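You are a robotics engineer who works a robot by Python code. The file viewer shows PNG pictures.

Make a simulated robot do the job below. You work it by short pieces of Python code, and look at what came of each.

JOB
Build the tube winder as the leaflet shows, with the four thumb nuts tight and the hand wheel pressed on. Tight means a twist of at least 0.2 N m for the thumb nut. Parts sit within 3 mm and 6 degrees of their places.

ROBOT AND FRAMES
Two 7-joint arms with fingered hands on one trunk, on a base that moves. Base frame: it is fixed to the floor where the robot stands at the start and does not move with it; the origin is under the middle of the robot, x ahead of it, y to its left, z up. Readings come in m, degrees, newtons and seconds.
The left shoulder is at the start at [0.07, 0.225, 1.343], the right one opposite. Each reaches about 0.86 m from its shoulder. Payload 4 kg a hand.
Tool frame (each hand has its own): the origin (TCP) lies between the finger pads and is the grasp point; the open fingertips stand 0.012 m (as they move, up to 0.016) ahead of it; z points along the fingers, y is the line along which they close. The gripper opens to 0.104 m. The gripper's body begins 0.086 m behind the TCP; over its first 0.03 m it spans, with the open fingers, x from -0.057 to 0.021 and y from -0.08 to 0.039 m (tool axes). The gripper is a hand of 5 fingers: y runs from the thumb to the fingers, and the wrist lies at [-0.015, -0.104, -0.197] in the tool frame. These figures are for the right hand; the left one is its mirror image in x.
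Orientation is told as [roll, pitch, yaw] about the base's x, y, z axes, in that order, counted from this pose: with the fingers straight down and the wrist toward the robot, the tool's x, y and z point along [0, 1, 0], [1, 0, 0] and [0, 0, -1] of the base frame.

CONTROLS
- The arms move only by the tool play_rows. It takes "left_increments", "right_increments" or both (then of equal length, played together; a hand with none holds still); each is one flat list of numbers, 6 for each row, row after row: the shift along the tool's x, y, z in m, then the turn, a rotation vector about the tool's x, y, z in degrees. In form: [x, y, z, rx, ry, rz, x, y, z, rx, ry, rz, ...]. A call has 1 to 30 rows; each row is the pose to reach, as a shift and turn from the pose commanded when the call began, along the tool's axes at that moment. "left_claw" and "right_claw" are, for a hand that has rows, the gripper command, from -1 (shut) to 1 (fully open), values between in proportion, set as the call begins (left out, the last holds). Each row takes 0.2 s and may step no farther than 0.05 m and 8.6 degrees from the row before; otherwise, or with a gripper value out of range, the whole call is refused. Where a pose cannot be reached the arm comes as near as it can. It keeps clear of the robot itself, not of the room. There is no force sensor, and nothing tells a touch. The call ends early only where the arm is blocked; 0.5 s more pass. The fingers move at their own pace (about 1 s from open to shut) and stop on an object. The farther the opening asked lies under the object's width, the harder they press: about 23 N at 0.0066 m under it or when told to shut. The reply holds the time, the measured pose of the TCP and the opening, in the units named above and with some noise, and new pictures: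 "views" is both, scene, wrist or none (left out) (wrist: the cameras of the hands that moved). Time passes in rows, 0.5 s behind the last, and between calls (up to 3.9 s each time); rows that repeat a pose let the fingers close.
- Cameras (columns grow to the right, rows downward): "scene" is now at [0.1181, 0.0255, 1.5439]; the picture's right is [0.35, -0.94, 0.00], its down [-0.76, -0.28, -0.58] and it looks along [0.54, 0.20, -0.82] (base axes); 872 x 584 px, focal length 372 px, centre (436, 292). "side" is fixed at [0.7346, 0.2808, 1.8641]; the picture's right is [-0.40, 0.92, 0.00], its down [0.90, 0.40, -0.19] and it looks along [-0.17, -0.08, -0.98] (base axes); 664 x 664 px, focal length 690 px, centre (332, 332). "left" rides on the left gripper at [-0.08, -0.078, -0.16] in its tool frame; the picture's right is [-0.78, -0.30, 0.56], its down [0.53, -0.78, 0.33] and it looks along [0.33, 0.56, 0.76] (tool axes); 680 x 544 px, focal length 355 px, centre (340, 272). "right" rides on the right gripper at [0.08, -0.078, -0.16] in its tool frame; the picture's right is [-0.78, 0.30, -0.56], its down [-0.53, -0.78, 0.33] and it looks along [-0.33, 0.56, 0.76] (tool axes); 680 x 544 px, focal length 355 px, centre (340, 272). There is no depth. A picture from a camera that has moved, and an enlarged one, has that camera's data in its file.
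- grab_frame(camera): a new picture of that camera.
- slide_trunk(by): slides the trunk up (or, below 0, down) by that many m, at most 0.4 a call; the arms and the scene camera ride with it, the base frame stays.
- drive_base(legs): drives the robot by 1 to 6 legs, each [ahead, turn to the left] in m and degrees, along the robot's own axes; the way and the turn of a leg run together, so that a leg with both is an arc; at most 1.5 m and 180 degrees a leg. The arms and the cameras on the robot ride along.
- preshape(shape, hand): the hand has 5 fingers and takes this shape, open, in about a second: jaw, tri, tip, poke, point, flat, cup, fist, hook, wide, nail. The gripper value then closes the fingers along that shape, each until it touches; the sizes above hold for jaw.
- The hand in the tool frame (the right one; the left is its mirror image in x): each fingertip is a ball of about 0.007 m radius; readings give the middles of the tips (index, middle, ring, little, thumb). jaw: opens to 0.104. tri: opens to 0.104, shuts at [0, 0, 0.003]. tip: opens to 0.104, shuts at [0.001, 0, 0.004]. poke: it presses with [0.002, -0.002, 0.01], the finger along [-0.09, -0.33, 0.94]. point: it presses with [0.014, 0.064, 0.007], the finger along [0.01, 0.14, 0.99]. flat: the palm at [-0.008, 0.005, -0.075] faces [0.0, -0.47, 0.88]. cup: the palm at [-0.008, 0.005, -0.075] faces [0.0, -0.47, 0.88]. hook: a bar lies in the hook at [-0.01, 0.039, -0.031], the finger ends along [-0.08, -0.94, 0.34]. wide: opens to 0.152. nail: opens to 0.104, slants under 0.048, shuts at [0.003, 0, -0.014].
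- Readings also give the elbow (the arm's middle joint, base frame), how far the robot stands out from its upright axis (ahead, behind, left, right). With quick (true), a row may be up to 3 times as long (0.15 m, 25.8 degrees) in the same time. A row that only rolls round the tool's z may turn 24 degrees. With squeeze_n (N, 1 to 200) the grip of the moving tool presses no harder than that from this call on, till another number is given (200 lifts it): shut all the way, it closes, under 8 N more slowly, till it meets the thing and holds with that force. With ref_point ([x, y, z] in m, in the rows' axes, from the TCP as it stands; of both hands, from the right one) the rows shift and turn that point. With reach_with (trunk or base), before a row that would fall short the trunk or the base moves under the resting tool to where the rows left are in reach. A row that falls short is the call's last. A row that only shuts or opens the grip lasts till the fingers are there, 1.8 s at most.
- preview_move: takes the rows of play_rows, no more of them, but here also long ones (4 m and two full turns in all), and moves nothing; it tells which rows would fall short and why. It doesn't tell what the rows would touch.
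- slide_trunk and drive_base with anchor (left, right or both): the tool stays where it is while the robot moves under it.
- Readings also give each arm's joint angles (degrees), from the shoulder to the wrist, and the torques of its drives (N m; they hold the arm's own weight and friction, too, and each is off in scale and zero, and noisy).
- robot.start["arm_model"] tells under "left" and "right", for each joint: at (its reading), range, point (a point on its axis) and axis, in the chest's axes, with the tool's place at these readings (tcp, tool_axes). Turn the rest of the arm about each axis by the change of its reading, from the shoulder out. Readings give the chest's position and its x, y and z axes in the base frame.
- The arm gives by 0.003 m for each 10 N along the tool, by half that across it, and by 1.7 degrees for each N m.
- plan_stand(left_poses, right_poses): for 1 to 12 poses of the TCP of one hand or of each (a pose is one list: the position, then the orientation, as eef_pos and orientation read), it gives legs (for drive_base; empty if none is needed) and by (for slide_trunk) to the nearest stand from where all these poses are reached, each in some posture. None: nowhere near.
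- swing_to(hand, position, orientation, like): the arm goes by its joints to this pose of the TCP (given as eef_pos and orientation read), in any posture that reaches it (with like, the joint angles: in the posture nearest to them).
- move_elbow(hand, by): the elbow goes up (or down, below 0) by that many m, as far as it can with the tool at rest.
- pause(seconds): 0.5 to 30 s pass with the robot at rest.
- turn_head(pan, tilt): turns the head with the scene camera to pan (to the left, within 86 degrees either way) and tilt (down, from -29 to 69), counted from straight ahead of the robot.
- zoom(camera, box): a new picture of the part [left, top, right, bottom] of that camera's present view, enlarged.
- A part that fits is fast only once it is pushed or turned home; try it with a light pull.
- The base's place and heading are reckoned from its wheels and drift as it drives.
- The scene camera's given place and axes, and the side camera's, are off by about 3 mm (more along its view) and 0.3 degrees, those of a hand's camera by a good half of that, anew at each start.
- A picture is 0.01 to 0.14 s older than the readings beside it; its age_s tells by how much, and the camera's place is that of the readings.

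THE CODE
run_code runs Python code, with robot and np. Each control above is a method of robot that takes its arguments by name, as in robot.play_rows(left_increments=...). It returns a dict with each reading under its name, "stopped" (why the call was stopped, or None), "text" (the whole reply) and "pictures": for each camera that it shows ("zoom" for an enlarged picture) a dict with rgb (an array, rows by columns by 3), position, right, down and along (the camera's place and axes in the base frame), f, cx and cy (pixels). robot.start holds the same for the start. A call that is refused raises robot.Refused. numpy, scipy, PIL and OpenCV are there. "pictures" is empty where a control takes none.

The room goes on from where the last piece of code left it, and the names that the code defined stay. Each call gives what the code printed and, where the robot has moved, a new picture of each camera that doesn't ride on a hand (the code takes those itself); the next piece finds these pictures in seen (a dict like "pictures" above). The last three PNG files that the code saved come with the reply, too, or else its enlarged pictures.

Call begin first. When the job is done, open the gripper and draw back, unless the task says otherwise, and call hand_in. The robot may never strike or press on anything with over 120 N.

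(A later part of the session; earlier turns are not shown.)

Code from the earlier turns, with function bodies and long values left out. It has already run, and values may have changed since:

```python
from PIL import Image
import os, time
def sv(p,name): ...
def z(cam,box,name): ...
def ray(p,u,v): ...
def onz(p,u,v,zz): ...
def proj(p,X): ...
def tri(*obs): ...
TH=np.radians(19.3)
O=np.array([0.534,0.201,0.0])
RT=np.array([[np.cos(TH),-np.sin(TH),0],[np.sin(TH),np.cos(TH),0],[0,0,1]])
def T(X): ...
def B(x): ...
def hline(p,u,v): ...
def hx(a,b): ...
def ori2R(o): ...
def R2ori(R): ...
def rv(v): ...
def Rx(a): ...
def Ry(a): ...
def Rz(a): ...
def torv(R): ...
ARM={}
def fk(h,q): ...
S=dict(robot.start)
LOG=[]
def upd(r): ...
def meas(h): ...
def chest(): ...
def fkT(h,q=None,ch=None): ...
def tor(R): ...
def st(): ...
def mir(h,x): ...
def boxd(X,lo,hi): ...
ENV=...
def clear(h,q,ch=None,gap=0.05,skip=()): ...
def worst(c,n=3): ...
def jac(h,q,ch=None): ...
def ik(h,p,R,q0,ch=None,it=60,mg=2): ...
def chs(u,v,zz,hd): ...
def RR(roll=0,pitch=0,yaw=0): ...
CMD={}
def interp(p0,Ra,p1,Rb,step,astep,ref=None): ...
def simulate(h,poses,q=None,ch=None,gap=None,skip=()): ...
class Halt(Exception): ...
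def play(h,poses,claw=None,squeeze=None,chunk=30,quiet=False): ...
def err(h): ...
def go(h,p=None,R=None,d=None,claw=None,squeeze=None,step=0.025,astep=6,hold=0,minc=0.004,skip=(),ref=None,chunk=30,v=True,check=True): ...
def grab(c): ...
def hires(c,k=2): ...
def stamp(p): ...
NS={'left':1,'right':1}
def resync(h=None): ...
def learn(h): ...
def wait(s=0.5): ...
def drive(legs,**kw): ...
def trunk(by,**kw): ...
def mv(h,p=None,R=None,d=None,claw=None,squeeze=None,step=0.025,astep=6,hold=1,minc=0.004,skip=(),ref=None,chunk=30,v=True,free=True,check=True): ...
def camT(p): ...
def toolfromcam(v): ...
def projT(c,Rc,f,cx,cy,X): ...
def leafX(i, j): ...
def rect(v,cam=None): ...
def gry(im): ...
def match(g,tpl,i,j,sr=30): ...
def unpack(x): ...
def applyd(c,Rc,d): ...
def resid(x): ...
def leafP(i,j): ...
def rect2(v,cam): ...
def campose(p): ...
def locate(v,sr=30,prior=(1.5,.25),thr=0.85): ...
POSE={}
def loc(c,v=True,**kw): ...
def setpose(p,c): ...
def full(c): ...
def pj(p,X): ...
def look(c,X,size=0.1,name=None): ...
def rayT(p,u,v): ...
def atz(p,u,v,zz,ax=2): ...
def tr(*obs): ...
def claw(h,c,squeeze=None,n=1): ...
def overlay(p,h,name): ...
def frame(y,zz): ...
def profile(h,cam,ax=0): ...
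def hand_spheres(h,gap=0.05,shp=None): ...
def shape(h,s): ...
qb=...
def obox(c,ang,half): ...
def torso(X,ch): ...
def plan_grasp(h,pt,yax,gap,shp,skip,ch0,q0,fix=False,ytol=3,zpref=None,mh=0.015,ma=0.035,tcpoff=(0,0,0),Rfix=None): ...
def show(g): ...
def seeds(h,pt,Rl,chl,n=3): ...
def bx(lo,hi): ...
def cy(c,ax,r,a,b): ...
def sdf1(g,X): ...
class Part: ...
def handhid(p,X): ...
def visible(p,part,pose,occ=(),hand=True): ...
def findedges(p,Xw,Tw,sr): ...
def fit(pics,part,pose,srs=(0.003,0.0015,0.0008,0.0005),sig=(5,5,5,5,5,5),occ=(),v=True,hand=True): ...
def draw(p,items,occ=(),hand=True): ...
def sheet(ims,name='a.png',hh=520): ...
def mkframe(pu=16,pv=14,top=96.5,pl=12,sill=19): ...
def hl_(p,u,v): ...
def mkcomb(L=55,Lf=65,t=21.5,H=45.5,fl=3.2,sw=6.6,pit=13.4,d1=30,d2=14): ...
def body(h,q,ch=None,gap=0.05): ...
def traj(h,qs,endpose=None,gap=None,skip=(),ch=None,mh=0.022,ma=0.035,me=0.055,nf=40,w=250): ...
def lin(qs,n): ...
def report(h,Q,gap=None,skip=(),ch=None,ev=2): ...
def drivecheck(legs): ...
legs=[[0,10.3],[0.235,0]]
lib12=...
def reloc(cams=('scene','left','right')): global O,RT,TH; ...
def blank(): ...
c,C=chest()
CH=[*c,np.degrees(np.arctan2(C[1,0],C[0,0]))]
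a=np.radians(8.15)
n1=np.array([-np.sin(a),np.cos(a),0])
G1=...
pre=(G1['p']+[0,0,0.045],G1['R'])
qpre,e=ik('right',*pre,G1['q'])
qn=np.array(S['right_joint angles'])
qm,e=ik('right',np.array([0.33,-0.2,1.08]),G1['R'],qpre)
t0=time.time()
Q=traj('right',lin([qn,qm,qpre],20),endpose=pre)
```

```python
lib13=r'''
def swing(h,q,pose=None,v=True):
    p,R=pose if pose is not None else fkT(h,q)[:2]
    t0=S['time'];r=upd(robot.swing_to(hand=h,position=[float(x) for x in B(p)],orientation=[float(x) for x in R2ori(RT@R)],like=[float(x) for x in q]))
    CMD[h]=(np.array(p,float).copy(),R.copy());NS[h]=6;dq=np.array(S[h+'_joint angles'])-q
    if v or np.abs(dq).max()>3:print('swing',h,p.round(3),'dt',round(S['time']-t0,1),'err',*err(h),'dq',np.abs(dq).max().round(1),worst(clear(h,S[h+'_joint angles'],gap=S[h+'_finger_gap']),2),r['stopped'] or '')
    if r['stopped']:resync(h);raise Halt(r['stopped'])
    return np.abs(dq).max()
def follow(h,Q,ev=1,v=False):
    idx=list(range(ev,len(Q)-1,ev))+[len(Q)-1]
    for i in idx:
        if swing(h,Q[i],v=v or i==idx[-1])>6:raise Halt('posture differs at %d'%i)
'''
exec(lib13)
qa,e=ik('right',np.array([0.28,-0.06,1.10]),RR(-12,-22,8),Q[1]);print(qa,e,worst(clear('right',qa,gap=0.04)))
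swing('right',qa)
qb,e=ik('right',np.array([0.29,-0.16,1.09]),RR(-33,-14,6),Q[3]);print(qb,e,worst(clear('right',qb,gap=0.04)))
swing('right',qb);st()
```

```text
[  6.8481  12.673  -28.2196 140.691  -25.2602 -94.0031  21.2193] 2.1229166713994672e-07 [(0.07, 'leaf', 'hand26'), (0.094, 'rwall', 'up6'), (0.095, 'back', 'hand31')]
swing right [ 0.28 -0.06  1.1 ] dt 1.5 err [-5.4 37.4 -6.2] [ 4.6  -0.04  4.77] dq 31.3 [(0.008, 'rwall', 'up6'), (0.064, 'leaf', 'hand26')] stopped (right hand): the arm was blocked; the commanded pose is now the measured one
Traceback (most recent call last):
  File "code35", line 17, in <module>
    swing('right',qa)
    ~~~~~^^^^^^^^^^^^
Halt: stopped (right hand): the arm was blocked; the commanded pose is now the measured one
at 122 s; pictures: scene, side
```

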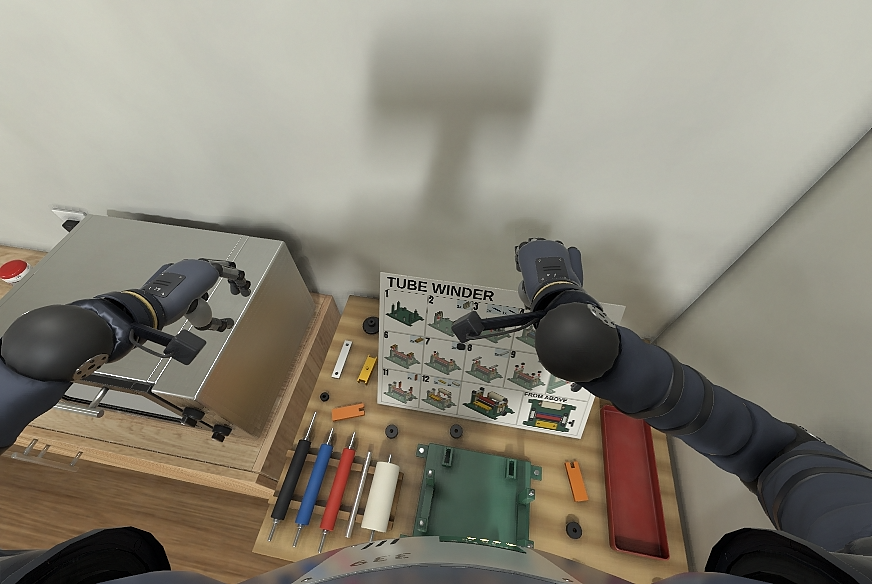

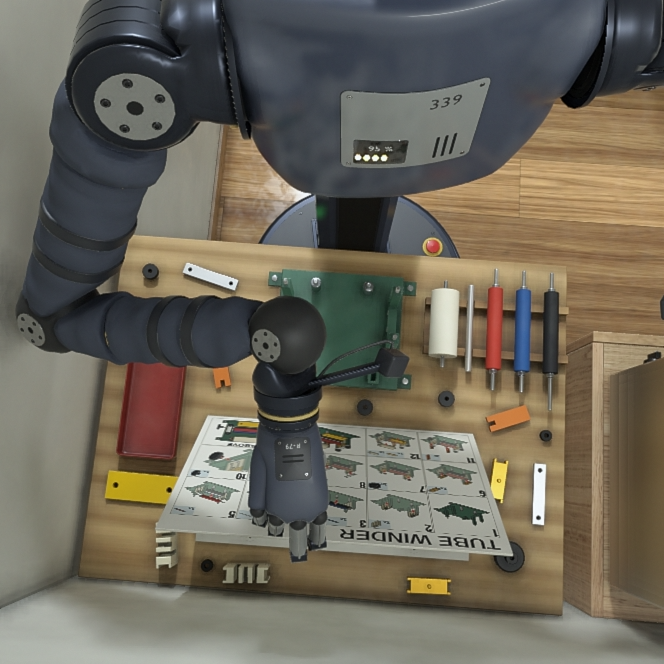

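```python
st();print(S['right_joint torques'],[ (l['time'],l['right_joint torques'],l['right_joint angles']) for l in LOG[-3:]])
MISHAP=['right elbow bumped the right wall once during a swing_to (arm stopped as blocked)']
r=upd(robot.move_elbow(hand='right',by=-0.05));wait();resync('right');st();print(worst(clear('right',S['right_joint angles'],gap=0.04)),S['right_joint torques'])
print([l for l in r['text'].split('\n') if ':' not in l or 'elbow' in l])
```

```text
t 122.1 chest [-0.1997  0.0304  1.3422] head 10.4 stopped stopped (right hand): the arm was blocked; the commanded pose is now the measured one
left [0.1684 0.4137 1.0699] [ -0.1 -15.2   0. ] gap 0.0379 tri q [-25.3, 62.9, 12.0, 137.1, 35.7, -51.5, 33.7] elb [-0.271  0.546  1.205]
right [ 0.2746 -0.0226  1.0938] [ -7.1 -22.8  10.9] gap 0.0369 tri q [25.6, 33.0, -51.4, 139.6, -12.3, -98.5, 52.5] elb [ 0.071 -0.318  1.092]
[8.21, 2.76, 5.79, 3.07, -0.85, 0.36, 0.02] [(118.6, [6.31, -0.04, 1.94, 3.99, -0.56, 0.62, 0.05], [3.3, 13.3, -35.3, 135.9, -23.8, -80.5, 34.5]), (120.6, [6.19, -0.61, 1.87, 4.1, -0.62, 0.64, 0.07], [3.3, 13.3, -35.3, 135.9, -23.8, -80.5, 34.5]), (122.1, [8.21, 2.76, 5.79, 3.07, -0.85, 0.36, 0.02], [25.6, 33.0, -51.4, 139.6, -12.3, -98.5, 52.5])]
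t 123.8 chest [-0.2008  0.0287  1.342 ] head 10.4 stopped None
left [0.1681 0.4127 1.0707] [ -0.  -15.2   0. ] gap 0.0379 tri q [-25.3, 62.9, 12.0, 137.2, 35.8, -51.5, 33.7] elb [-0.271  0.546  1.205]
right [ 0.2754 -0.0216  1.0931] [ -7.1 -22.7  10.9] gap 0.0369 tri q [12.3, 20.5, -37.5, 139.6, -19.4, -93.6, 34.9] elb [ 0.008 -0.267  1.038]
[(0.058, 'rwall', 'up6'), (0.065, 'leaf', 'hand26'), (0.101, 'back', 'hand31')] [8.04, 1.22, 3.04, 3.53, -0.72, 0.56, 0.1]
['left_elbow: [0.0989, 0.6271, 1.2051]', 'right_elbow: [0.633, -0.0462, 1.038]']
at 124 s; pictures: scene, side
```

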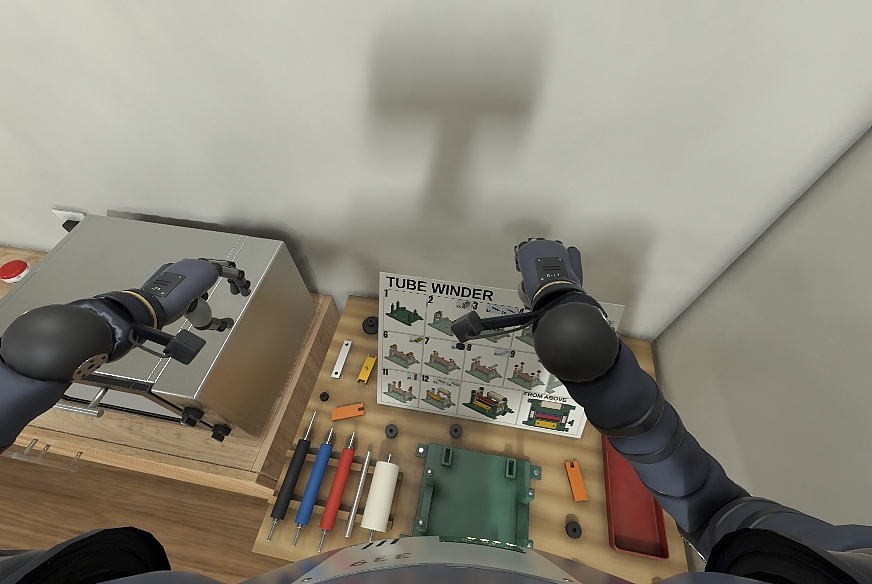

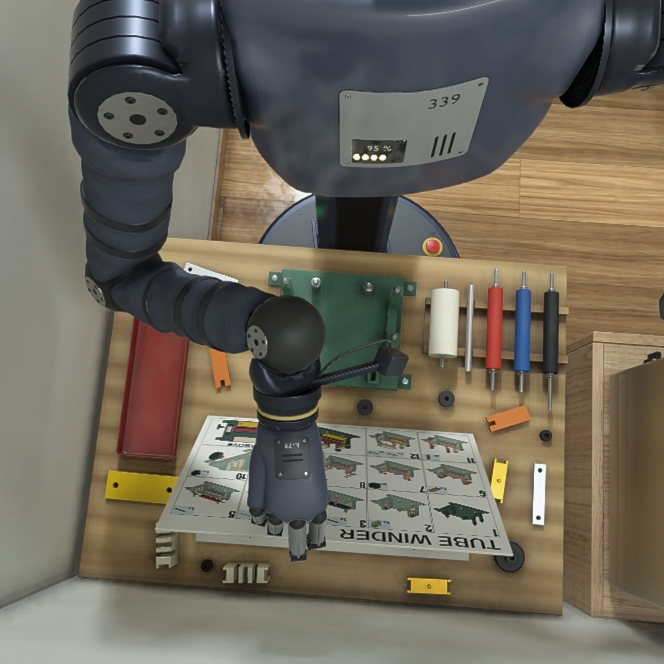

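```python
def elbcircle(h,q,ch=None):
    p,R,P,A=fkT(h,q,ch);s,e,w=P[1],P[3],P[5];a=(w-s)/np.linalg.norm(w-s);c=s+a*((e-s)@a);r=np.linalg.norm(e-c);return c,r,a
def worstv(h,q,ch=None):
    c,r,a=elbcircle(h,q,ch);return c[1]-r*np.sqrt(1-a[1]**2)
a=np.radians(4.35);l2=np.array([-np.sin(a),np.cos(a),0])
for ch in([-0.2,0.03,1.34,40],[-0.2,0.03,1.34,60],[-0.2,0.03,1.40,50],[-0.25,0.03,1.34,50],[-0.25,0.03,1.28,60],[-0.2,0.03,1.34,75]):
    print(ch)
    for g in(plan_grasp('right',np.array([0.354,-0.232,0.792]),n1,0.04,'tri',('comb1',),ch,[0,25,50,60,46,-88,-106],fix=True,zpref=np.array([0.3,0,-0.95])),
      plan_grasp('right',np.array([0.3869,-0.107,0.790]),l2,0.075,'tip',('comb1','comb2'),ch,[0,25,50,57,92,-50,-147],fix=True,ytol=4)):
        print(round(worstv('right',g['q'],chs(*ch)),3),end=' ');show(g)
```

```text
[-0.2, 0.03, 1.34, 40]
-0.375 4.4 ch [-0.2   0.03  1.34 40.  ] q [ -11.   21.   53.   76.   51.  -90. -116.] y [-0.13  0.98 -0.15] z [ 0.18 -0.12 -0.98] elb [ 0.049 -0.227  1.04 ] [(0.018, 'table', 'hand26'), (0.021, 'back', 'hand45'), (0.031, 'rwall', 'hand0'), (0.04, 'comb2', 'hand29')]
-0.351 6.3 ch [-0.2   0.03  1.34 40.  ] q [ -25.   29.   23.   74.  114.  -48. -149.] y [-0.18  0.96  0.2 ] z [ 0.63  0.27 -0.73] elb [ 0.023 -0.291  1.073] [(0.014, 'back', 'hand19'), (0.014, 'table', 'hand19'), (0.021, 'leaf', 'hand3'), (0.035, 'rwall', 'up6')]
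[-0.2, 0.03, 1.34, 60]
-0.315 4.4 ch [-0.2   0.03  1.34 60.  ] q [ -34.   19.   68.   71.   70.  -82. -119.] y [-0.13  0.98 -0.15] z [ 0.18 -0.12 -0.98] elb [ 0.057 -0.229  1.084] [(0.018, 'table', 'hand26'), (0.021, 'back', 'hand45'), (0.031, 'rwall', 'hand0'), (0.04, 'comb2', 'hand29')]
-0.293 12.0 ch [-0.2   0.03  1.34 60.  ] q [ -42.   22.   41.   68.  129.  -55. -157.] y [-0.19  0.96  0.23] z [ 0.58  0.3  -0.76] elb [ 0.054 -0.256  1.108] [(0.011, 'back', 'hand45'), (0.013, 'table', 'hand19'), (0.026, 'leaf', 'hand3'), (0.041, 'tray', 'hand3')]
[-0.2, 0.03, 1.4, 50]
-0.321 4.4 ch [-0.2   0.03  1.4  50.  ] q [ -25.   26.   49.   61.   70.  -72. -122.] y [-0.13  0.98 -0.15] z [ 0.18 -0.12 -0.98] elb [ 0.071 -0.247  1.132] [(0.018, 'table', 'hand26'), (0.021, 'back', 'hand45'), (0.031, 'rwall', 'hand0'), (0.04, 'comb2', 'hand29')]
-0.283 16.5 ch [-0.2   0.03  1.4  50.  ] q [ -25.   29.   26.   53.  126.  -56. -162.] y [-0.19  0.96  0.22] z [ 0.56  0.3  -0.78] elb [ 0.077 -0.249  1.134] [(0.01, 'back', 'hand45'), (0.013, 'table', 'hand19'), (0.026, 'leaf', 'fore5'), (0.045, 'tray', 'hand3')]
[-0.25, 0.03, 1.34, 50]
-0.326 4.4 ch [-0.25  0.03  1.34 50.  ] q [ -27.   36.   45.   64.   77.  -74. -114.] y [-0.13  0.98 -0.15] z [ 0.18 -0.12 -0.98] elb [ 0.054 -0.274  1.103] [(0.018, 'table', 'hand26'), (0.021, 'back', 'hand45'), (0.031, 'rwall', 'hand0'), (0.04, 'comb2', 'hand29')]
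-0.307 8.8 ch [-0.25  0.03  1.34 50.  ] q [ -31.   36.   24.   64.  132.  -48. -154.] y [-0.17  0.96  0.2 ] z [ 0.59  0.26 -0.76] elb [ 0.046 -0.282  1.107] [(0.013, 'back', 'hand45'), (0.014, 'table', 'hand19'), (0.02, 'leaf', 'hand3'), (0.042, 'tray', 'hand3')]
[-0.25, 0.03, 1.28, 60]
-0.318 4.4 ch [-0.25  0.03  1.28 60.  ] q [ -32.   26.   73.   72.   68.  -90. -114.] y [-0.13  0.98 -0.15] z [ 0.18 -0.12 -0.98] elb [ 0.047 -0.23   1.032] [(0.018, 'table', 'hand26'), (0.021, 'back', 'hand45'), (0.031, 'rwall', 'hand0'), (0.04, 'comb2', 'hand29')]
-0.306 8.2 ch [-0.25  0.03  1.28 60.  ] q [ -46.   27.   45.   74.  129.  -52. -150.] y [-0.18  0.96  0.21] z [ 0.62  0.28 -0.74] elb [ 0.023 -0.274  1.07 ] [(0.013, 'table', 'hand19'), (0.014, 'back', 'hand19'), (0.023, 'leaf', 'hand3'), (0.035, 'tray', 'hand3')]
[-0.2, 0.03, 1.34, 75]
-0.254 4.4 ch [-0.2   0.03  1.34 75.  ] q [ -41.   14.   84.   60.   73.  -83. -129.] y [-0.13  0.98 -0.15] z [ 0.18 -0.12 -0.98] elb [ 0.079 -0.185  1.101] [(0.018, 'table', 'hand26'), (0.021, 'back', 'hand45'), (0.031, 'rwall', 'hand0'), (0.04, 'comb2', 'hand29')]
-0.242 182.1 ch [-0.2   0.03  1.34 75.  ] q [ -79.   52.   18.   81.  151.  -22. -154.] y [-0.5   0.8  -0.32] z [ 0.42 -0.11 -0.9 ] elb [ 0.239 -0.215  1.284] [(0.001, 'back', 'hand19'), (0.002, 'leaf', 'hand3'), (0.006, 'table', 'hand26'), (0.111, 'rwall', 'fore0')]
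at 124 s; pictures: none, as the robot has not moved
```

```python
r=upd(robot.turn_head(pan=85,tilt=45));sv(r['pictures']['scene'],'a.png')
r=upd(robot.turn_head(pan=0,tilt=55))
legs=[[0,47]];print(drivecheck(legs))
```

```text
ends [-0.2008  0.0287  1.342 ] 57.4 {'left': (0.063, 'oven', 'hand19'), 'right': (0.064, 'leaf', 'hand26')}
0.063
at 128 s; pictures: scene, side, a.png
```

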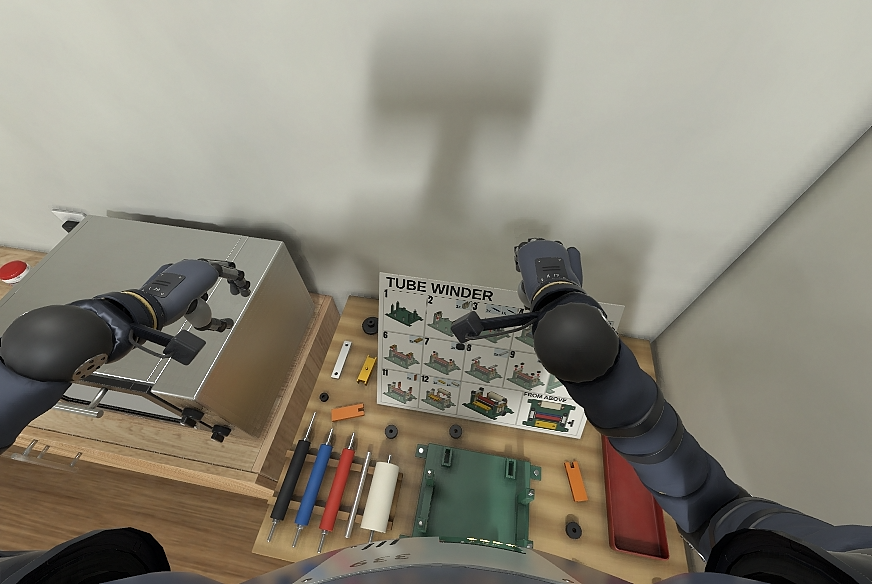

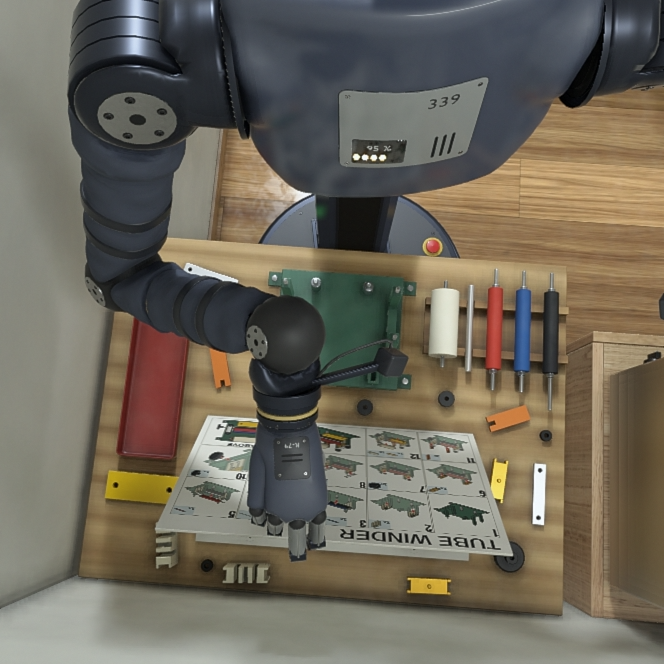

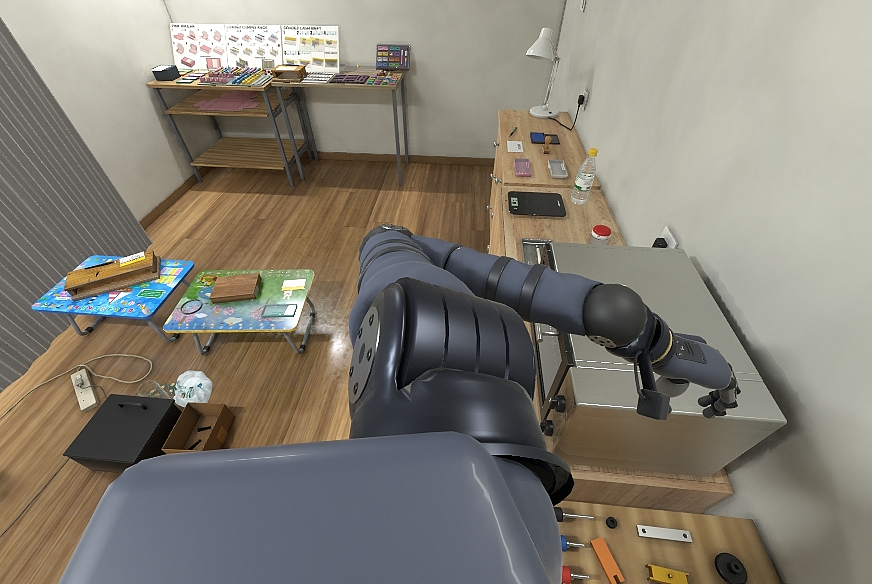

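```python
drive([[0,47]])
r=upd(robot.turn_head(pan=-65,tilt=60));wait()
reloc(('scene',));blank();st()
```

```text
t 132.4 chest [-0.201   0.0288  1.342 ] head 57.18 stopped None
left [-0.2271  0.5601  1.0701] [  0.  -15.2  46.9] gap 0.0379 tri q [-25.3, 62.9, 12.0, 137.2, 35.7, -51.5, 33.8] elb [-0.627  0.331  1.198]
right [0.1627 0.3405 1.0935] [ -7.  -22.9  57.6] gap 0.0369 tri q [12.3, 20.5, -37.4, 139.6, -19.4, -93.7, 34.8] elb [ 0.158 -0.023  1.04 ]
drive stopped: None
scene 30 dp [ 0.5 -0.2  0.1] dr [ 0.02  0.01 -0.08] 0.04
reloc yaw -0.078 t [ 0.4 -0.3  0. ]
t 134.7 chest [-0.2005  0.0287  1.342 ] head 57.1 stopped None
left [-0.2259  0.5601  1.0701] [  0.  -15.2  46.8] gap 0.0379 tri q [-25.3, 62.9, 12.0, 137.2, 35.7, -51.5, 33.8] elb [-0.626  0.332  1.198]
right [0.1636 0.34   1.0935] [ -7.  -22.8  57.5] gap 0.0369 tri q [12.3, 20.5, -37.4, 139.6, -19.4, -93.7, 34.8] elb [ 0.158 -0.023  1.04 ]
at 135 s; pictures: scene, side, a.png
```

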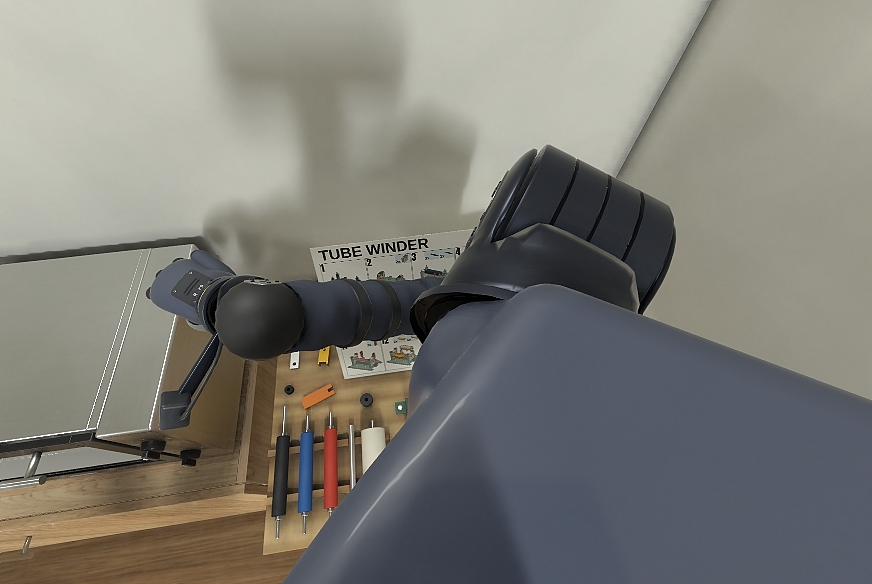

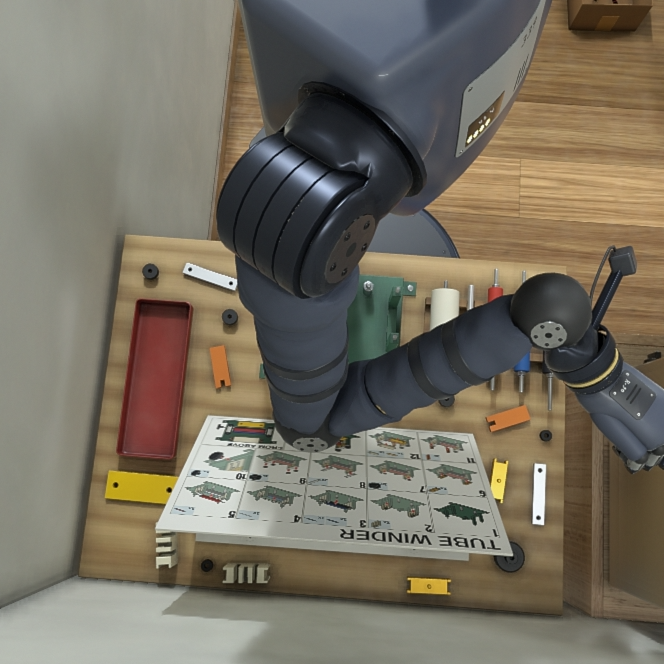

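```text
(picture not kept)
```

```python
def curch():
    c,C=chest();return [*c,np.degrees(np.arctan2(C[1,0],C[0,0]))]
def report(h,Q,gap=None,skip=(),ch=None,ev=2):
    gap=S[h+'_finger_gap'] if gap is None else gap;q=Q[0]
    for i,qq in enumerate(Q):
        p,R,P,A=fkT(h,qq,ch)
        if i:
            for a,b in interp(*pv,p,R,0.01,3):q,e=ik(h,a,b,q,ch)
        pv=(p,R)
        if i%ev==0 or i==len(Q)-1:print(i,p.round(3),tor(R).round(),'plan elb',P[3].round(2),'| mn',q.round().astype(int),fkT(h,q,ch)[2][3].round(2),worst(clear(h,q,ch,gap,skip),2),round(worstv(h,q,ch),2))
G1=plan_grasp('right',np.array([0.3544,-0.2317,0.791]),n1,0.04,'tri',('comb1',),curch(),[-34,19,68,71,70,-82,-119],fix=True,ma=0.032,ytol=2,zpref=np.array([0.3,0,-0.95]));show(G1)
pre=(G1['p']+[0,0,0.045],G1['R']);qpre,e=ik('right',*pre,G1['q'])
qn=np.array(S['right_joint angles'])
qm,e=ik('right',np.array([0.29,-0.29,0.96]),RR(-30,20,30),qpre);print(e,qm)
qm0,e=ik('right',np.array([0.2,-0.1,1.08]),RR(-10,-10,10),(qn+qm)/2);print(e,qm0)
Q=traj('right',lin([qn,qm0,qm,qpre],24),endpose=pre,mh=0.03,ma=0.045,me=0.08);report('right',Q,ev=1)
```

```text
7.2 ch [-0.2    0.029  1.342 57.098] q [ -35.   23.   60.   70.   75.  -79. -118.] y [-0.13  0.98 -0.12] z [ 0.17 -0.1  -0.98] elb [ 0.061 -0.251  1.094] [(0.017, 'table', 'hand26'), (0.02, 'back', 'hand45'), (0.025, 'rwall', 'hand0'), (0.04, 'comb2', 'hand29')]
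8.811465397132499e-08 [-43.4714  -2.0853  74.4634 125.8285  31.3535 -75.6726 -43.699 ]
0.09643039962203694 [-64.     -21.      74.144  142.      81.0163 -49.3695 -26.5327]
0 [0.163 0.339 1.094] [ -7. -23.  57.] plan elb [ 0.16 -0.02  1.04] | mn [ 12  20 -37 140 -19 -94  35] [ 0.16 -0.02  1.04] [(0.081, 'leaf', 'up6'), (0.124, 'oven', 'hand26')] -0.02
1 [0.166 0.329 1.029] [ -8. -14.  58.] plan elb [ 0.13 -0.05  1.03] | mn [  8  22 -36 134 -15 -91  36] [ 0.16 -0.05  1.04] [(0.083, 'leaf', 'up6'), (0.085, 'oven', 'hand26')] -0.05
2 [0.16  0.31  0.979] [-7. -7. 59.] plan elb [ 0.1  -0.07  1.02] | mn [  4  24 -35 130 -10 -88  37] [ 0.15 -0.07  1.04] [(0.087, 'leaf', 'up6'), (0.089, 'oven', 'hand29')] -0.07
3 [0.149 0.286 0.942] [-5. -1. 60.] plan elb [ 0.08 -0.09  1.02] | mn [  0  26 -34 129  -6 -85  37] [ 0.15 -0.1   1.04] [(0.084, 'leaf', 'hand46'), (0.105, 'oven', 'hand29')] -0.1
4 [0.137 0.259 0.912] [-3.  3. 60.] plan elb [ 0.05 -0.12  1.02] | mn [ -5  29 -33 128  -2 -82  38] [ 0.15 -0.12  1.05] [(0.065, 'leaf', 'hand43'), (0.13, 'oven', 'hand29')] -0.12
5 [0.125 0.229 0.889] [-1.  7. 61.] plan elb [ 0.03 -0.14  1.03] | mn [-10  31 -32 128   1 -78  39] [ 0.15 -0.15  1.06] [(0.05, 'leaf', 'hand43'), (0.117, 'table', 'hand26')] -0.15
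6 [0.115 0.197 0.87 ] [ 1. 11. 62.] plan elb [ 0.   -0.16  1.04] | mn [-15  34 -30 128   5 -75  40] [ 0.15 -0.18  1.07] [(0.045, 'leaf', 'hand43'), (0.093, 'postL', 'hand17')] -0.18
7 [0.107 0.161 0.855] [ 3. 15. 62.] plan elb [-0.02 -0.18  1.05] | mn [-19  38 -28 128   9 -72  40] [ 0.15 -0.2   1.09] [(0.041, 'leaf', 'hand43'), (0.063, 'postL', 'hand17')] -0.21
8 [0.101 0.122 0.844] [ 5. 20. 63.] plan elb [-0.03 -0.2   1.06] | mn [-25  42 -26 129  15 -69  41] [ 0.16 -0.23  1.11] [(0.037, 'leaf', 'hand43'), (0.047, 'postL', 'hand17')] -0.23
9 [0.099 0.08  0.84 ] [ 8. 25. 64.] plan elb [-0.04 -0.21  1.07] | mn [-30  48 -23 129  21 -65  41] [ 0.17 -0.25  1.14] [(0.034, 'leaf', 'hand43'), (0.049, 'postL', 'hand19')] -0.26
10 [0.1   0.037 0.843] [11. 29. 66.] plan elb [-0.05 -0.22  1.08] | mn [-38  55 -18 129  29 -59  41] [ 0.19 -0.27  1.18] [(0.031, 'leaf', 'hand43'), (0.059, 'rwall', 'up6')] -0.28
11 [ 0.105 -0.006  0.855] [14. 32. 67.] plan elb [-0.06 -0.23  1.09] | mn [-49  64 -11 130  36 -51  41] [ 0.22 -0.28  1.23] [(0.031, 'leaf', 'hand43'), (0.048, 'rwall', 'up6')] -0.31
12 [ 0.117 -0.05   0.877] [15. 34. 68.] plan elb [-0.07 -0.24  1.1 ] | mn [-63  96 -15 132  20 -28  78] [ 0.32 -0.19  1.34] [(0.03, 'leaf', 'hand13'), (0.045, 'back', 'up6')] -0.33
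13 [ 0.135 -0.104  0.905] [13. 36. 66.] plan elb [-0.08 -0.25  1.11] | mn [-41 107 -48 134  -4 -21 104] [ 0.33 -0.15  1.4 ] [(0.028, 'leaf', 'hand13'), (0.036, 'back', 'up6')] -0.35
14 [ 0.158 -0.179  0.935] [ 5. 40. 57.] plan elb [-0.09 -0.25  1.12] | mn [-24 113 -74 133 -21 -19 119] [ 0.31 -0.16  1.44] [(0.027, 'leaf', 'hand13'), (0.051, 'back', 'up6')] -0.36
15 [ 0.201 -0.265  0.961] [-10.  39.  41.] plan elb [-0.08 -0.25  1.11] | mn [-10 118 -95 129 -34 -20 131] [ 0.29 -0.18  1.48] [(0.028, 'leaf', 'hand29'), (0.076, 'back', 'fore0')] -0.36
16 [ 0.239 -0.297  0.974] [-16.  34.  39.] plan elb [-0.07 -0.25  1.11] | mn [  -2  121 -104  125  -43  -23  135] [ 0.27 -0.19  1.49] [(0.038, 'leaf', 'hand21'), (0.059, 'rwall', 'hand19')] -0.36
17 [ 0.267 -0.309  0.974] [-18.  30.  43.] plan elb [-0.06 -0.24  1.1 ] | mn [   3  121 -108  121  -51  -23  137] [ 0.26 -0.21  1.5 ] [(0.038, 'leaf', 'hand11'), (0.046, 'rwall', 'hand19')] -0.36
18 [ 0.289 -0.309  0.962] [-17.  29.  50.] plan elb [-0.04 -0.24  1.09] | mn [   9  120 -110  116  -61  -21  140] [ 0.26 -0.22  1.49] [(0.034, 'leaf', 'hand11'), (0.043, 'rwall', 'hand19')] -0.37
19 [ 0.308 -0.304  0.943] [-15.  27.  58.] plan elb [-0.02 -0.24  1.09] | mn [  15  117 -113  111  -75  -18  147] [ 0.26 -0.23  1.47] [(0.031, 'leaf', 'hand11'), (0.047, 'rwall', 'hand19')] -0.37
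20 [ 0.322 -0.294  0.92 ] [-12.  25.  67.] plan elb [-0.01 -0.24  1.08] | mn [  17  113 -113  105  -94  -19  160] [ 0.27 -0.24  1.45] [(0.03, 'leaf', 'hand11'), (0.039, 'back', 'hand13')] -0.36
21 [ 0.332 -0.276  0.894] [-9. 22. 77.] plan elb [ 0.01 -0.23  1.08] | mn [  13  107 -110   99 -108  -25  169] [ 0.28 -0.23  1.42] [(0.03, 'leaf', 'hand11'), (0.032, 'back', 'hand13')] -0.36
22 [ 0.337 -0.252  0.868] [-7. 17. 86.] plan elb [ 0.02 -0.23  1.07] | mn [ -15  101  -88   93 -109  -36  170] [ 0.31 -0.2   1.38] [(0.031, 'back', 'hand13'), (0.032, 'leaf', 'hand8')] -0.35
23 [ 0.342 -0.234  0.848] [-7. 11. 93.] plan elb [ 0.04 -0.22  1.07] | mn [ -43   97  -62   86 -113  -44  170] [ 0.32 -0.19  1.35] [(0.029, 'comb1', 'hand26'), (0.03, 'back', 'hand45')] -0.35
24 [ 0.354 -0.232  0.836] [-9.  7. 98.] plan elb [ 0.05 -0.22  1.07] | mn [ -64   94  -41   79 -118  -50  170] [ 0.31 -0.2   1.33] [(0.02, 'back', 'hand45'), (0.021, 'comb1', 'hand26')] -0.34
at 135 s; pictures: none, as the robot has not moved
```

```python
lib14=r'''
def torso(X,ch):
    x=(X-ch[0])@ch[1];return np.minimum(boxd(x,[-0.06,-0.11,-0.25],[0.07,0.11,0.12])-0.06,boxd(x,[-0.2,-0.08,-1.1],[-0.07,0.08,0.35]))
def nullv(h,q,ch):
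    J=jac(h,q,ch)[2];n=np.array([(-1)**i*np.linalg.det(np.delete(J,i,1)) for i in range(7)]);return n/np.linalg.norm(n)
def traj(h,qs,endpose=None,gap=None,skip=(),ch=None,mh=0.022,ma=0.035,me=0.06,nf=80,w=250,wn=2.0,freestart=False):
    ch=ch or chest();gap=S[h+'_finger_gap'] if gap is None else gap;Q=np.array(qs,float);N=len(Q)-1;rg=ARM[h]['rg']
    X,r,n=body(h,Q[0],ch,gap);nh=len(hand_spheres(h,gap)[1]);m=np.array([mh if(k[0]=='h') else (me if k in('up4','up5','up6','fore0','fore1') else ma) for k in n]);env=[g for k,g in ENV.items() if k not in skip]
    tm=np.ones(len(r));tm[nh:nh+3]=0
    def per(Q):
        Xf=np.array([body(h,q,ch,gap)[0] for q in Q]).reshape(-1,3);d=np.min([g(Xf) for g in env],0).reshape(len(Q),-1)-r
        return np.hstack([np.maximum(0,m-d)*w,np.maximum(0,0.04-(torso(Xf,ch).reshape(len(Q),-1)-r))*w*tm,np.maximum(0,rg[:,0]+22-Q)/3,np.maximum(0,Q-rg[:,1]+15)/3])
    def nul(Qm,dQ):return np.array([nullv(h,a,ch)@b for a,b in zip(Qm,dQ)])*wn
    def endr(q):
        p,R,_,_=fkT(h,q,ch);return np.r_[(p-endpose[0])*5000,torv(R@endpose[1].T)*20]
    I=np.eye(N+1);D=np.vstack([np.diff(I,axis=0)/6,np.diff(I,2,axis=0)/4]);HD=np.kron(D.T@D,np.eye(7))
    def cost(Q):return (per(Q)**2).sum()+((D@Q)**2).sum()+(nul((Q[1:]+Q[:-1])/2,np.diff(Q,axis=0))**2).sum()+((endr(Q[-1])**2).sum() if endpose is not None else 0)
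    fr=np.arange(7,7*(N+1) if endpose is not None else 7*N);lam=1e-2;c=cost(Q);E=np.eye(7)*1e-3
    for it in range(nf):
        r0=per(Q);Jp=np.stack([(per(Q+E[j])-r0)/1e-3 for j in range(7)],-1);H=HD.copy();g=HD@Q.ravel()
        Qm=(Q[1:]+Q[:-1])/2;dQ=np.diff(Q,axis=0);n0=nul(Qm,dQ);Jm=np.stack([(nul(Qm+E[j],dQ)-n0)/1e-3 for j in range(7)],-1);NV=np.array([nullv(h,a,ch) for a in Qm])*wn
        for i in range(N+1):
            s=slice(7*i,7*i+7);H[s,s]+=Jp[i].T@Jp[i];g[s]+=Jp[i].T@r0[i]
            if i<N:j=np.r_[Jm[i]/2-NV[i],Jm[i]/2+NV[i]];s=slice(7*i,7*i+14);H[s,s]+=np.outer(j,j);g[s]+=j*n0[i]
        if endpose is not None:
            e0=endr(Q[-1]);Je=np.stack([(endr(Q[-1]+E[j])-e0)/1e-3 for j in range(7)],-1);H[-7:,-7:]+=Je.T@Je;g[-7:]+=Je.T@e0
        for t in range(10):
            Q2=Q.copy().ravel();Q2[fr]-=np.linalg.solve(H[np.ix_(fr,fr)]+lam*np.eye(len(fr)),g[fr]);Q2=Q2.reshape(-1,7)
            if endpose is not None:Q2[-1]=ik(h,*endpose,Q2[-1],ch)[0]
            c2=cost(Q2)
            if c2<c:break
            lam*=4
        else:break
        Q=Q2;lam/=3;dc=c-c2;c=c2
        if dc<3e-4*c and it>8:break
    traj.c=c;return Q
'''
exec(lib14)
t0=time.time();RES_=[]
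for zz in(1.342,1.42):
    ch=chs(*curch()[:2],zz,curch()[3]);qp,e=ik('right',*pre,[-35,20,70,75,65,-80,-115],ch)
    for mid in([[0.12,0.0,0.88],RR(0,10,50)],[[0.3,0.0,1.12],RR(0,0,30)]):
        qm,e=ik('right',np.array(mid[0]),mid[1],(qn+qp)/2,ch)
        Qx=traj('right',lin([qn,qm,qp],24),endpose=pre,mh=0.03,ma=0.045,me=0.08,ch=ch);RES_.append((traj.c,zz,Qx));print(zz,mid[0],round(traj.c),round(time.time()-t0))
c_,zz,Qx=min(RES_,key=lambda a:a[0]);print(zz);report('right',Qx,ch=chs(*curch()[:2],zz,curch()[3]),ev=1)
```

```text
1.342 [0.12, 0.0, 0.88] 256 2
1.342 [0.3, 0.0, 1.12] 224 5
1.42 [0.12, 0.0, 0.88] 239 7
1.42 [0.3, 0.0, 1.12] 224 10
1.42
0 [0.163 0.339 1.172] [ -7. -23.  57.] plan elb [ 0.16 -0.02  1.12] | mn [ 12  20 -37 140 -19 -94  35] [ 0.16 -0.02  1.12] [(0.12, 'leaf', 'up6'), (0.194, 'oven', 'hand26')] -0.02
1 [0.21  0.348 1.152] [ -8. -16.  56.] plan elb [ 0.18 -0.01  1.13] | mn [ 16  22 -30 132  -9 -94  32] [ 0.18 -0.01  1.13] [(0.11, 'leaf', 'up6'), (0.159, 'back', 'hand43')] -0.02
2 [0.247 0.349 1.154] [ -6. -12.  55.] plan elb [ 0.19 -0.01  1.14] | mn [ 18  24 -23 128   1 -94  30] [ 0.19 -0.01  1.14] [(0.104, 'leaf', 'up6'), (0.119, 'back', 'hand43')] -0.03
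3 [0.274 0.344 1.167] [ -3. -10.  55.] plan elb [ 0.21 -0.01  1.15] | mn [ 20  26 -16 126  12 -94  27] [ 0.21 -0.01  1.15] [(0.087, 'back', 'hand43'), (0.1, 'leaf', 'up6')] -0.05
4 [0.295 0.333 1.186] [ 1. -9. 57.] plan elb [ 0.22 -0.02  1.15] | mn [ 21  29  -9 126  22 -94  24] [ 0.22 -0.02  1.16] [(0.064, 'back', 'hand43'), (0.1, 'leaf', 'up6')] -0.08
5 [0.309 0.316 1.206] [ 4. -9. 60.] plan elb [ 0.23 -0.03  1.16] | mn [ 20  32  -2 126  32 -93  20] [ 0.24 -0.03  1.16] [(0.047, 'back', 'hand13'), (0.101, 'leaf', 'up6')] -0.11
6 [0.318 0.296 1.225] [  5. -10.  64.] plan elb [ 0.24 -0.05  1.17] | mn [ 19  35   5 126  42 -93  15] [ 0.24 -0.05  1.17] [(0.035, 'back', 'hand13'), (0.104, 'leaf', 'up6')] -0.15
7 [0.322 0.273 1.24 ] [  6. -12.  69.] plan elb [ 0.24 -0.06  1.17] | mn [ 17  37  12 127  51 -93  10] [ 0.25 -0.07  1.17] [(0.03, 'back', 'hand13'), (0.107, 'leaf', 'up6')] -0.18
8 [0.323 0.25  1.251] [  5. -14.  74.] plan elb [ 0.24 -0.08  1.17] | mn [ 13  38  19 128  59 -92   3] [ 0.24 -0.09  1.18] [(0.03, 'back', 'hand13'), (0.109, 'leaf', 'up6')] -0.21
9 [0.325 0.226 1.256] [  3. -16.  80.] plan elb [ 0.23 -0.1   1.17] | mn [  9  39  27 129  66 -92  -5] [ 0.24 -0.1   1.17] [(0.03, 'back', 'hand13'), (0.111, 'leaf', 'up6')] -0.24
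10 [0.329 0.201 1.255] [  0. -17.  84.] plan elb [ 0.22 -0.11  1.16] | mn [  4  38  34 129  71 -92 -13] [ 0.22 -0.12  1.17] [(0.03, 'back', 'hand13'), (0.112, 'leaf', 'up6')] -0.26
11 [0.333 0.176 1.246] [ -3. -19.  88.] plan elb [ 0.2  -0.13  1.16] | mn [ -1  36  41 129  75 -92 -22] [ 0.2  -0.14  1.16] [(0.03, 'back', 'hand13'), (0.116, 'leaf', 'up6')] -0.28
12 [0.338 0.147 1.231] [ -6. -19.  91.] plan elb [ 0.18 -0.14  1.15] | mn [ -6  32  47 129  78 -92 -31] [ 0.18 -0.15  1.15] [(0.03, 'back', 'hand13'), (0.126, 'leaf', 'up6')] -0.3
13 [0.341 0.112 1.208] [-10. -19.  92.] plan elb [ 0.14 -0.16  1.14] | mn [-12  28  54 130  79 -92 -40] [ 0.14 -0.17  1.14] [(0.03, 'back', 'hand45'), (0.146, 'leaf', 'up6')] -0.32
14 [0.345 0.069 1.181] [-13. -15.  92.] plan elb [ 0.11 -0.18  1.13] | mn [-18  24  60 130  78 -93 -49] [ 0.11 -0.18  1.14] [(0.03, 'back', 'hand43'), (0.142, 'leaf', 'hand19')] -0.34
15 [0.347 0.013 1.15 ] [-15. -10.  89.] plan elb [ 0.07 -0.2   1.13] | mn [-24  20  66 130  76 -93 -57] [ 0.07 -0.2   1.14] [(0.03, 'back', 'hand43'), (0.116, 'leaf', 'hand19')] -0.35
16 [ 0.347 -0.057  1.119] [-17.  -2.  85.] plan elb [ 0.04 -0.22  1.14] | mn [-31  16  71 128  72 -93 -64] [ 0.04 -0.22  1.15] [(0.03, 'back', 'hand43'), (0.086, 'leaf', 'hand26')] -0.36
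17 [ 0.344 -0.136  1.088] [-17.   7.  79.] plan elb [ 0.01 -0.23  1.16] | mn [-36  13  75 124  67 -92 -70] [ 0.01 -0.24  1.16] [(0.029, 'back', 'hand43'), (0.055, 'leaf', 'hand26')] -0.36
18 [ 0.344 -0.214  1.056] [-17.  15.  73.] plan elb [-0.01 -0.25  1.17] | mn [-40  12  77 117  61 -89 -75] [-0.01 -0.25  1.17] [(0.027, 'back', 'hand43'), (0.028, 'leaf', 'hand26')] -0.37
19 [ 0.339 -0.272  1.003] [-16.  20.  68.] plan elb [-0.01 -0.25  1.17] | mn [-41  11  76 106  55 -84 -79] [-0.01 -0.25  1.17] [(0.027, 'back', 'hand43'), (0.028, 'leaf', 'hand23')] -0.36
20 [ 0.335 -0.29   0.944] [-13.  23.  71.] plan elb [-0.   -0.24  1.16] | mn [-39  12  71  96  52 -79 -85] [-0.   -0.25  1.17] [(0.026, 'leaf', 'hand11'), (0.029, 'back', 'hand43')] -0.36
21 [ 0.335 -0.275  0.898] [-9. 22. 78.] plan elb [ 0.01 -0.24  1.16] | mn [-37  14  67  87  54 -77 -93] [ 0.01 -0.24  1.16] [(0.029, 'leaf', 'hand11'), (0.03, 'back', 'hand13')] -0.35
22 [ 0.336 -0.25   0.866] [-6. 17. 86.] plan elb [ 0.03 -0.23  1.15] | mn [ -34   17   64   79   59  -77 -102] [ 0.03 -0.23  1.16] [(0.031, 'back', 'hand13'), (0.031, 'leaf', 'hand8')] -0.33
23 [ 0.342 -0.231  0.846] [-6. 11. 93.] plan elb [ 0.05 -0.22  1.15] | mn [ -31   19   62   71   65  -78 -113] [ 0.05 -0.23  1.15] [(0.029, 'comb1', 'hand26'), (0.03, 'back', 'hand45')] -0.32
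24 [ 0.354 -0.232  0.836] [-9.  7. 98.] plan elb [ 0.07 -0.22  1.15] | mn [ -29   23   63   62   69  -79 -124] [ 0.07 -0.23  1.15] [(0.02, 'back', 'hand45'), (0.021, 'comb1', 'hand26')] -0.31
at 135 s; pictures: none, as the robot has not moved
```

```python
src=lib14.replace("np.hstack([np.maximum(0,m-d)*w,","np.hstack([np.maximum(0,m-d)*w,np.maximum(0,0.08-d)*soft,").replace("freestart=False","soft=12")
exec(src)
lib15=r'''
def qposes(h,Q,step=0.02,astep=5):
    out=[];pv=CMD[h]
    for i,q in enumerate(Q[1:]):
        nx=fkT(h,q)[:2];out+=[(a,b,i+1) for a,b in interp(*pv,*nx,step,astep)];pv=nx
    return out
def track(h,Q,step=0.02,astep=5,chunk=4,minc=0.012,mine=0.035,skip=(),endpose=None,tol=0.035,v=True):
    L=qposes(h,Q,step,astep)
    if endpose is not None:L.append((*endpose,len(Q)-1))
    for i in range(0,len(L),chunk):
        ps=[(a,b) for a,b,k in L[i:i+chunk+2]];q,e,best=simulate(h,ps,skip=skip);w=worst(best,2)
        ew=0.378+fkT(h,q)[2][3][1]-0.06
        if e>0.002 or w[0][0]<minc or ew<mine:print('HALT before wp',L[i][2],'ik',round(e,4),w,'elbow-wall',round(ew,3));raise Halt('check')
        ps=ps[:chunk];q,e,best=simulate(h,ps,skip=skip);play(h,ps)
        de=np.linalg.norm(T(S[h+'_elbow'])-fkT(h,q)[2][3]);pe,re=err(h);k=L[min(i+chunk,len(L))-1][2]
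        if v:print(k,CMD[h][0].round(3),'elb',T(S[h+'_elbow']).round(3),'dev',round(de,3),'err',round(np.linalg.norm(pe),1),round(np.linalg.norm(re),1),worst(clear(h,S[h+'_joint angles'],gap=S[h+'_finger_gap'],skip=skip),1))
        if de>tol or np.linalg.norm(pe)>6:resync(h);raise Halt('deviation')
        learn(h)
'''
exec(lib15)
trunk(0.078);qn=np.array(S['right_joint angles']);Qx[0]=qn
Q=traj('right',Qx,endpose=pre,mh=0.03,ma=0.045,me=0.08);report('right',Q,ev=3)
track('right',Q[:15])
sv(grab('right'),'a.png')
```

```text
t 137.7 chest [-0.2003  0.0293  1.4181] head 57.1 stopped None
left [-0.2267  0.5593  1.148 ] [  0.  -15.2  46.8] gap 0.0379 tri q [-25.3, 63.0, 12.5, 137.4, 36.2, -51.8, 33.7] elb [-0.625  0.334  1.275]
right [0.1625 0.34   1.171 ] [ -7.  -22.8  57.5] gap 0.0369 tri q [12.6, 20.4, -37.4, 139.8, -19.3, -94.1, 34.7] elb [ 0.16  -0.021  1.114]
trunk stopped: None
0 [0.163 0.34  1.172] [ -7. -23.  57.] plan elb [ 0.16 -0.02  1.12] | mn [ 13  20 -37 140 -19 -94  35] [ 0.16 -0.02  1.12] [(0.119, 'leaf', 'up6'), (0.194, 'oven', 'hand26')] -0.02
3 [0.245 0.364 1.172] [  2. -10.  58.] plan elb [0.2  0.01 1.14] | mn [ 21  23 -16 126  15 -94  27] [0.2  0.01 1.14] [(0.102, 'leaf', 'up6'), (0.113, 'back', 'hand43')] -0.03
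6 [0.268 0.325 1.236] [ 13. -12.  70.] plan elb [ 0.23 -0.02  1.16] | mn [ 21  29   4 127  48 -93  15] [ 0.23 -0.02  1.16] [(0.074, 'back', 'hand13'), (0.099, 'leaf', 'up6')] -0.13
9 [0.27  0.253 1.263] [ 10. -21.  88.] plan elb [ 0.22 -0.07  1.15] | mn [ 11  33  24 129  74 -92  -7] [ 0.22 -0.07  1.15] [(0.063, 'back', 'hand0'), (0.1, 'leaf', 'up6')] -0.23
12 [0.287 0.177 1.229] [ -4. -28. 101.] plan elb [ 0.15 -0.12  1.12] | mn [ -4  26  45 130  86 -92 -37] [ 0.15 -0.13  1.13] [(0.051, 'back', 'hand0'), (0.131, 'leaf', 'up6')] -0.3
15 [0.322 0.038 1.144] [-18. -14.  99.] plan elb [ 0.05 -0.18  1.12] | mn [-23  16  64 130  81 -93 -66] [ 0.05 -0.19  1.13] [(0.056, 'back', 'hand45'), (0.102, 'leaf', 'hand19')] -0.35
18 [ 0.347 -0.21   1.06 ] [-21.  17.  80.] plan elb [-0.01 -0.25  1.17] | mn [-40  12  77 118  62 -89 -83] [-0.01 -0.25  1.17] [(0.029, 'back', 'hand43'), (0.031, 'leaf', 'hand26')] -0.36
21 [ 0.317 -0.291  0.897] [-7. 26. 83.] plan elb [ 0.01 -0.24  1.16] | mn [-38  14  67  89  51 -79 -96] [ 0.   -0.25  1.16] [(0.029, 'leaf', 'hand11'), (0.042, 'rwall', 'hand0')] -0.35
24 [ 0.354 -0.232  0.836] [-9.  7. 98.] plan elb [ 0.07 -0.22  1.15] | mn [ -28   22   64   63   68  -80 -124] [ 0.07 -0.22  1.15] [(0.02, 'back', 'hand45'), (0.021, 'comb1', 'hand26')] -0.31
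2 [0.213 0.359 1.155] elb [ 0.181 -0.002  1.126] dev 0.002 err 2.4 0.1 [(0.108, 'leaf', 'up6')]
4 [0.251 0.36  1.183] elb [0.207 0.008 1.149] dev 0.005 err 1.2 0.4 [(0.102, 'leaf', 'up6')]
6 [0.266 0.334 1.226] elb [ 0.227 -0.014  1.16 ] dev 0.002 err 2.1 0.3 [(0.079, 'back', 'hand13')]
8 [0.269 0.29  1.256] elb [ 0.232 -0.049  1.166] dev 0.004 err 1.9 0.2 [(0.072, 'back', 'hand13')]
10 [0.271 0.242 1.26 ] elb [ 0.212 -0.088  1.153] dev 0.002 err 1.2 0.1 [(0.06, 'back', 'hand0')]
12 [0.283 0.191 1.237] elb [ 0.168 -0.126  1.136] dev 0.004 err 0.9 0.2 [(0.051, 'back', 'hand0')]
13 [0.299 0.142 1.204] elb [ 0.119 -0.149  1.124] dev 0.001 err 1.2 0.1 [(0.057, 'back', 'hand0')]
14 [0.311 0.097 1.175] elb [ 0.085 -0.17   1.125] dev 0.002 err 2.0 0.3 [(0.062, 'back', 'hand45')]
at 148 s; pictures: scene, side, a.png
```

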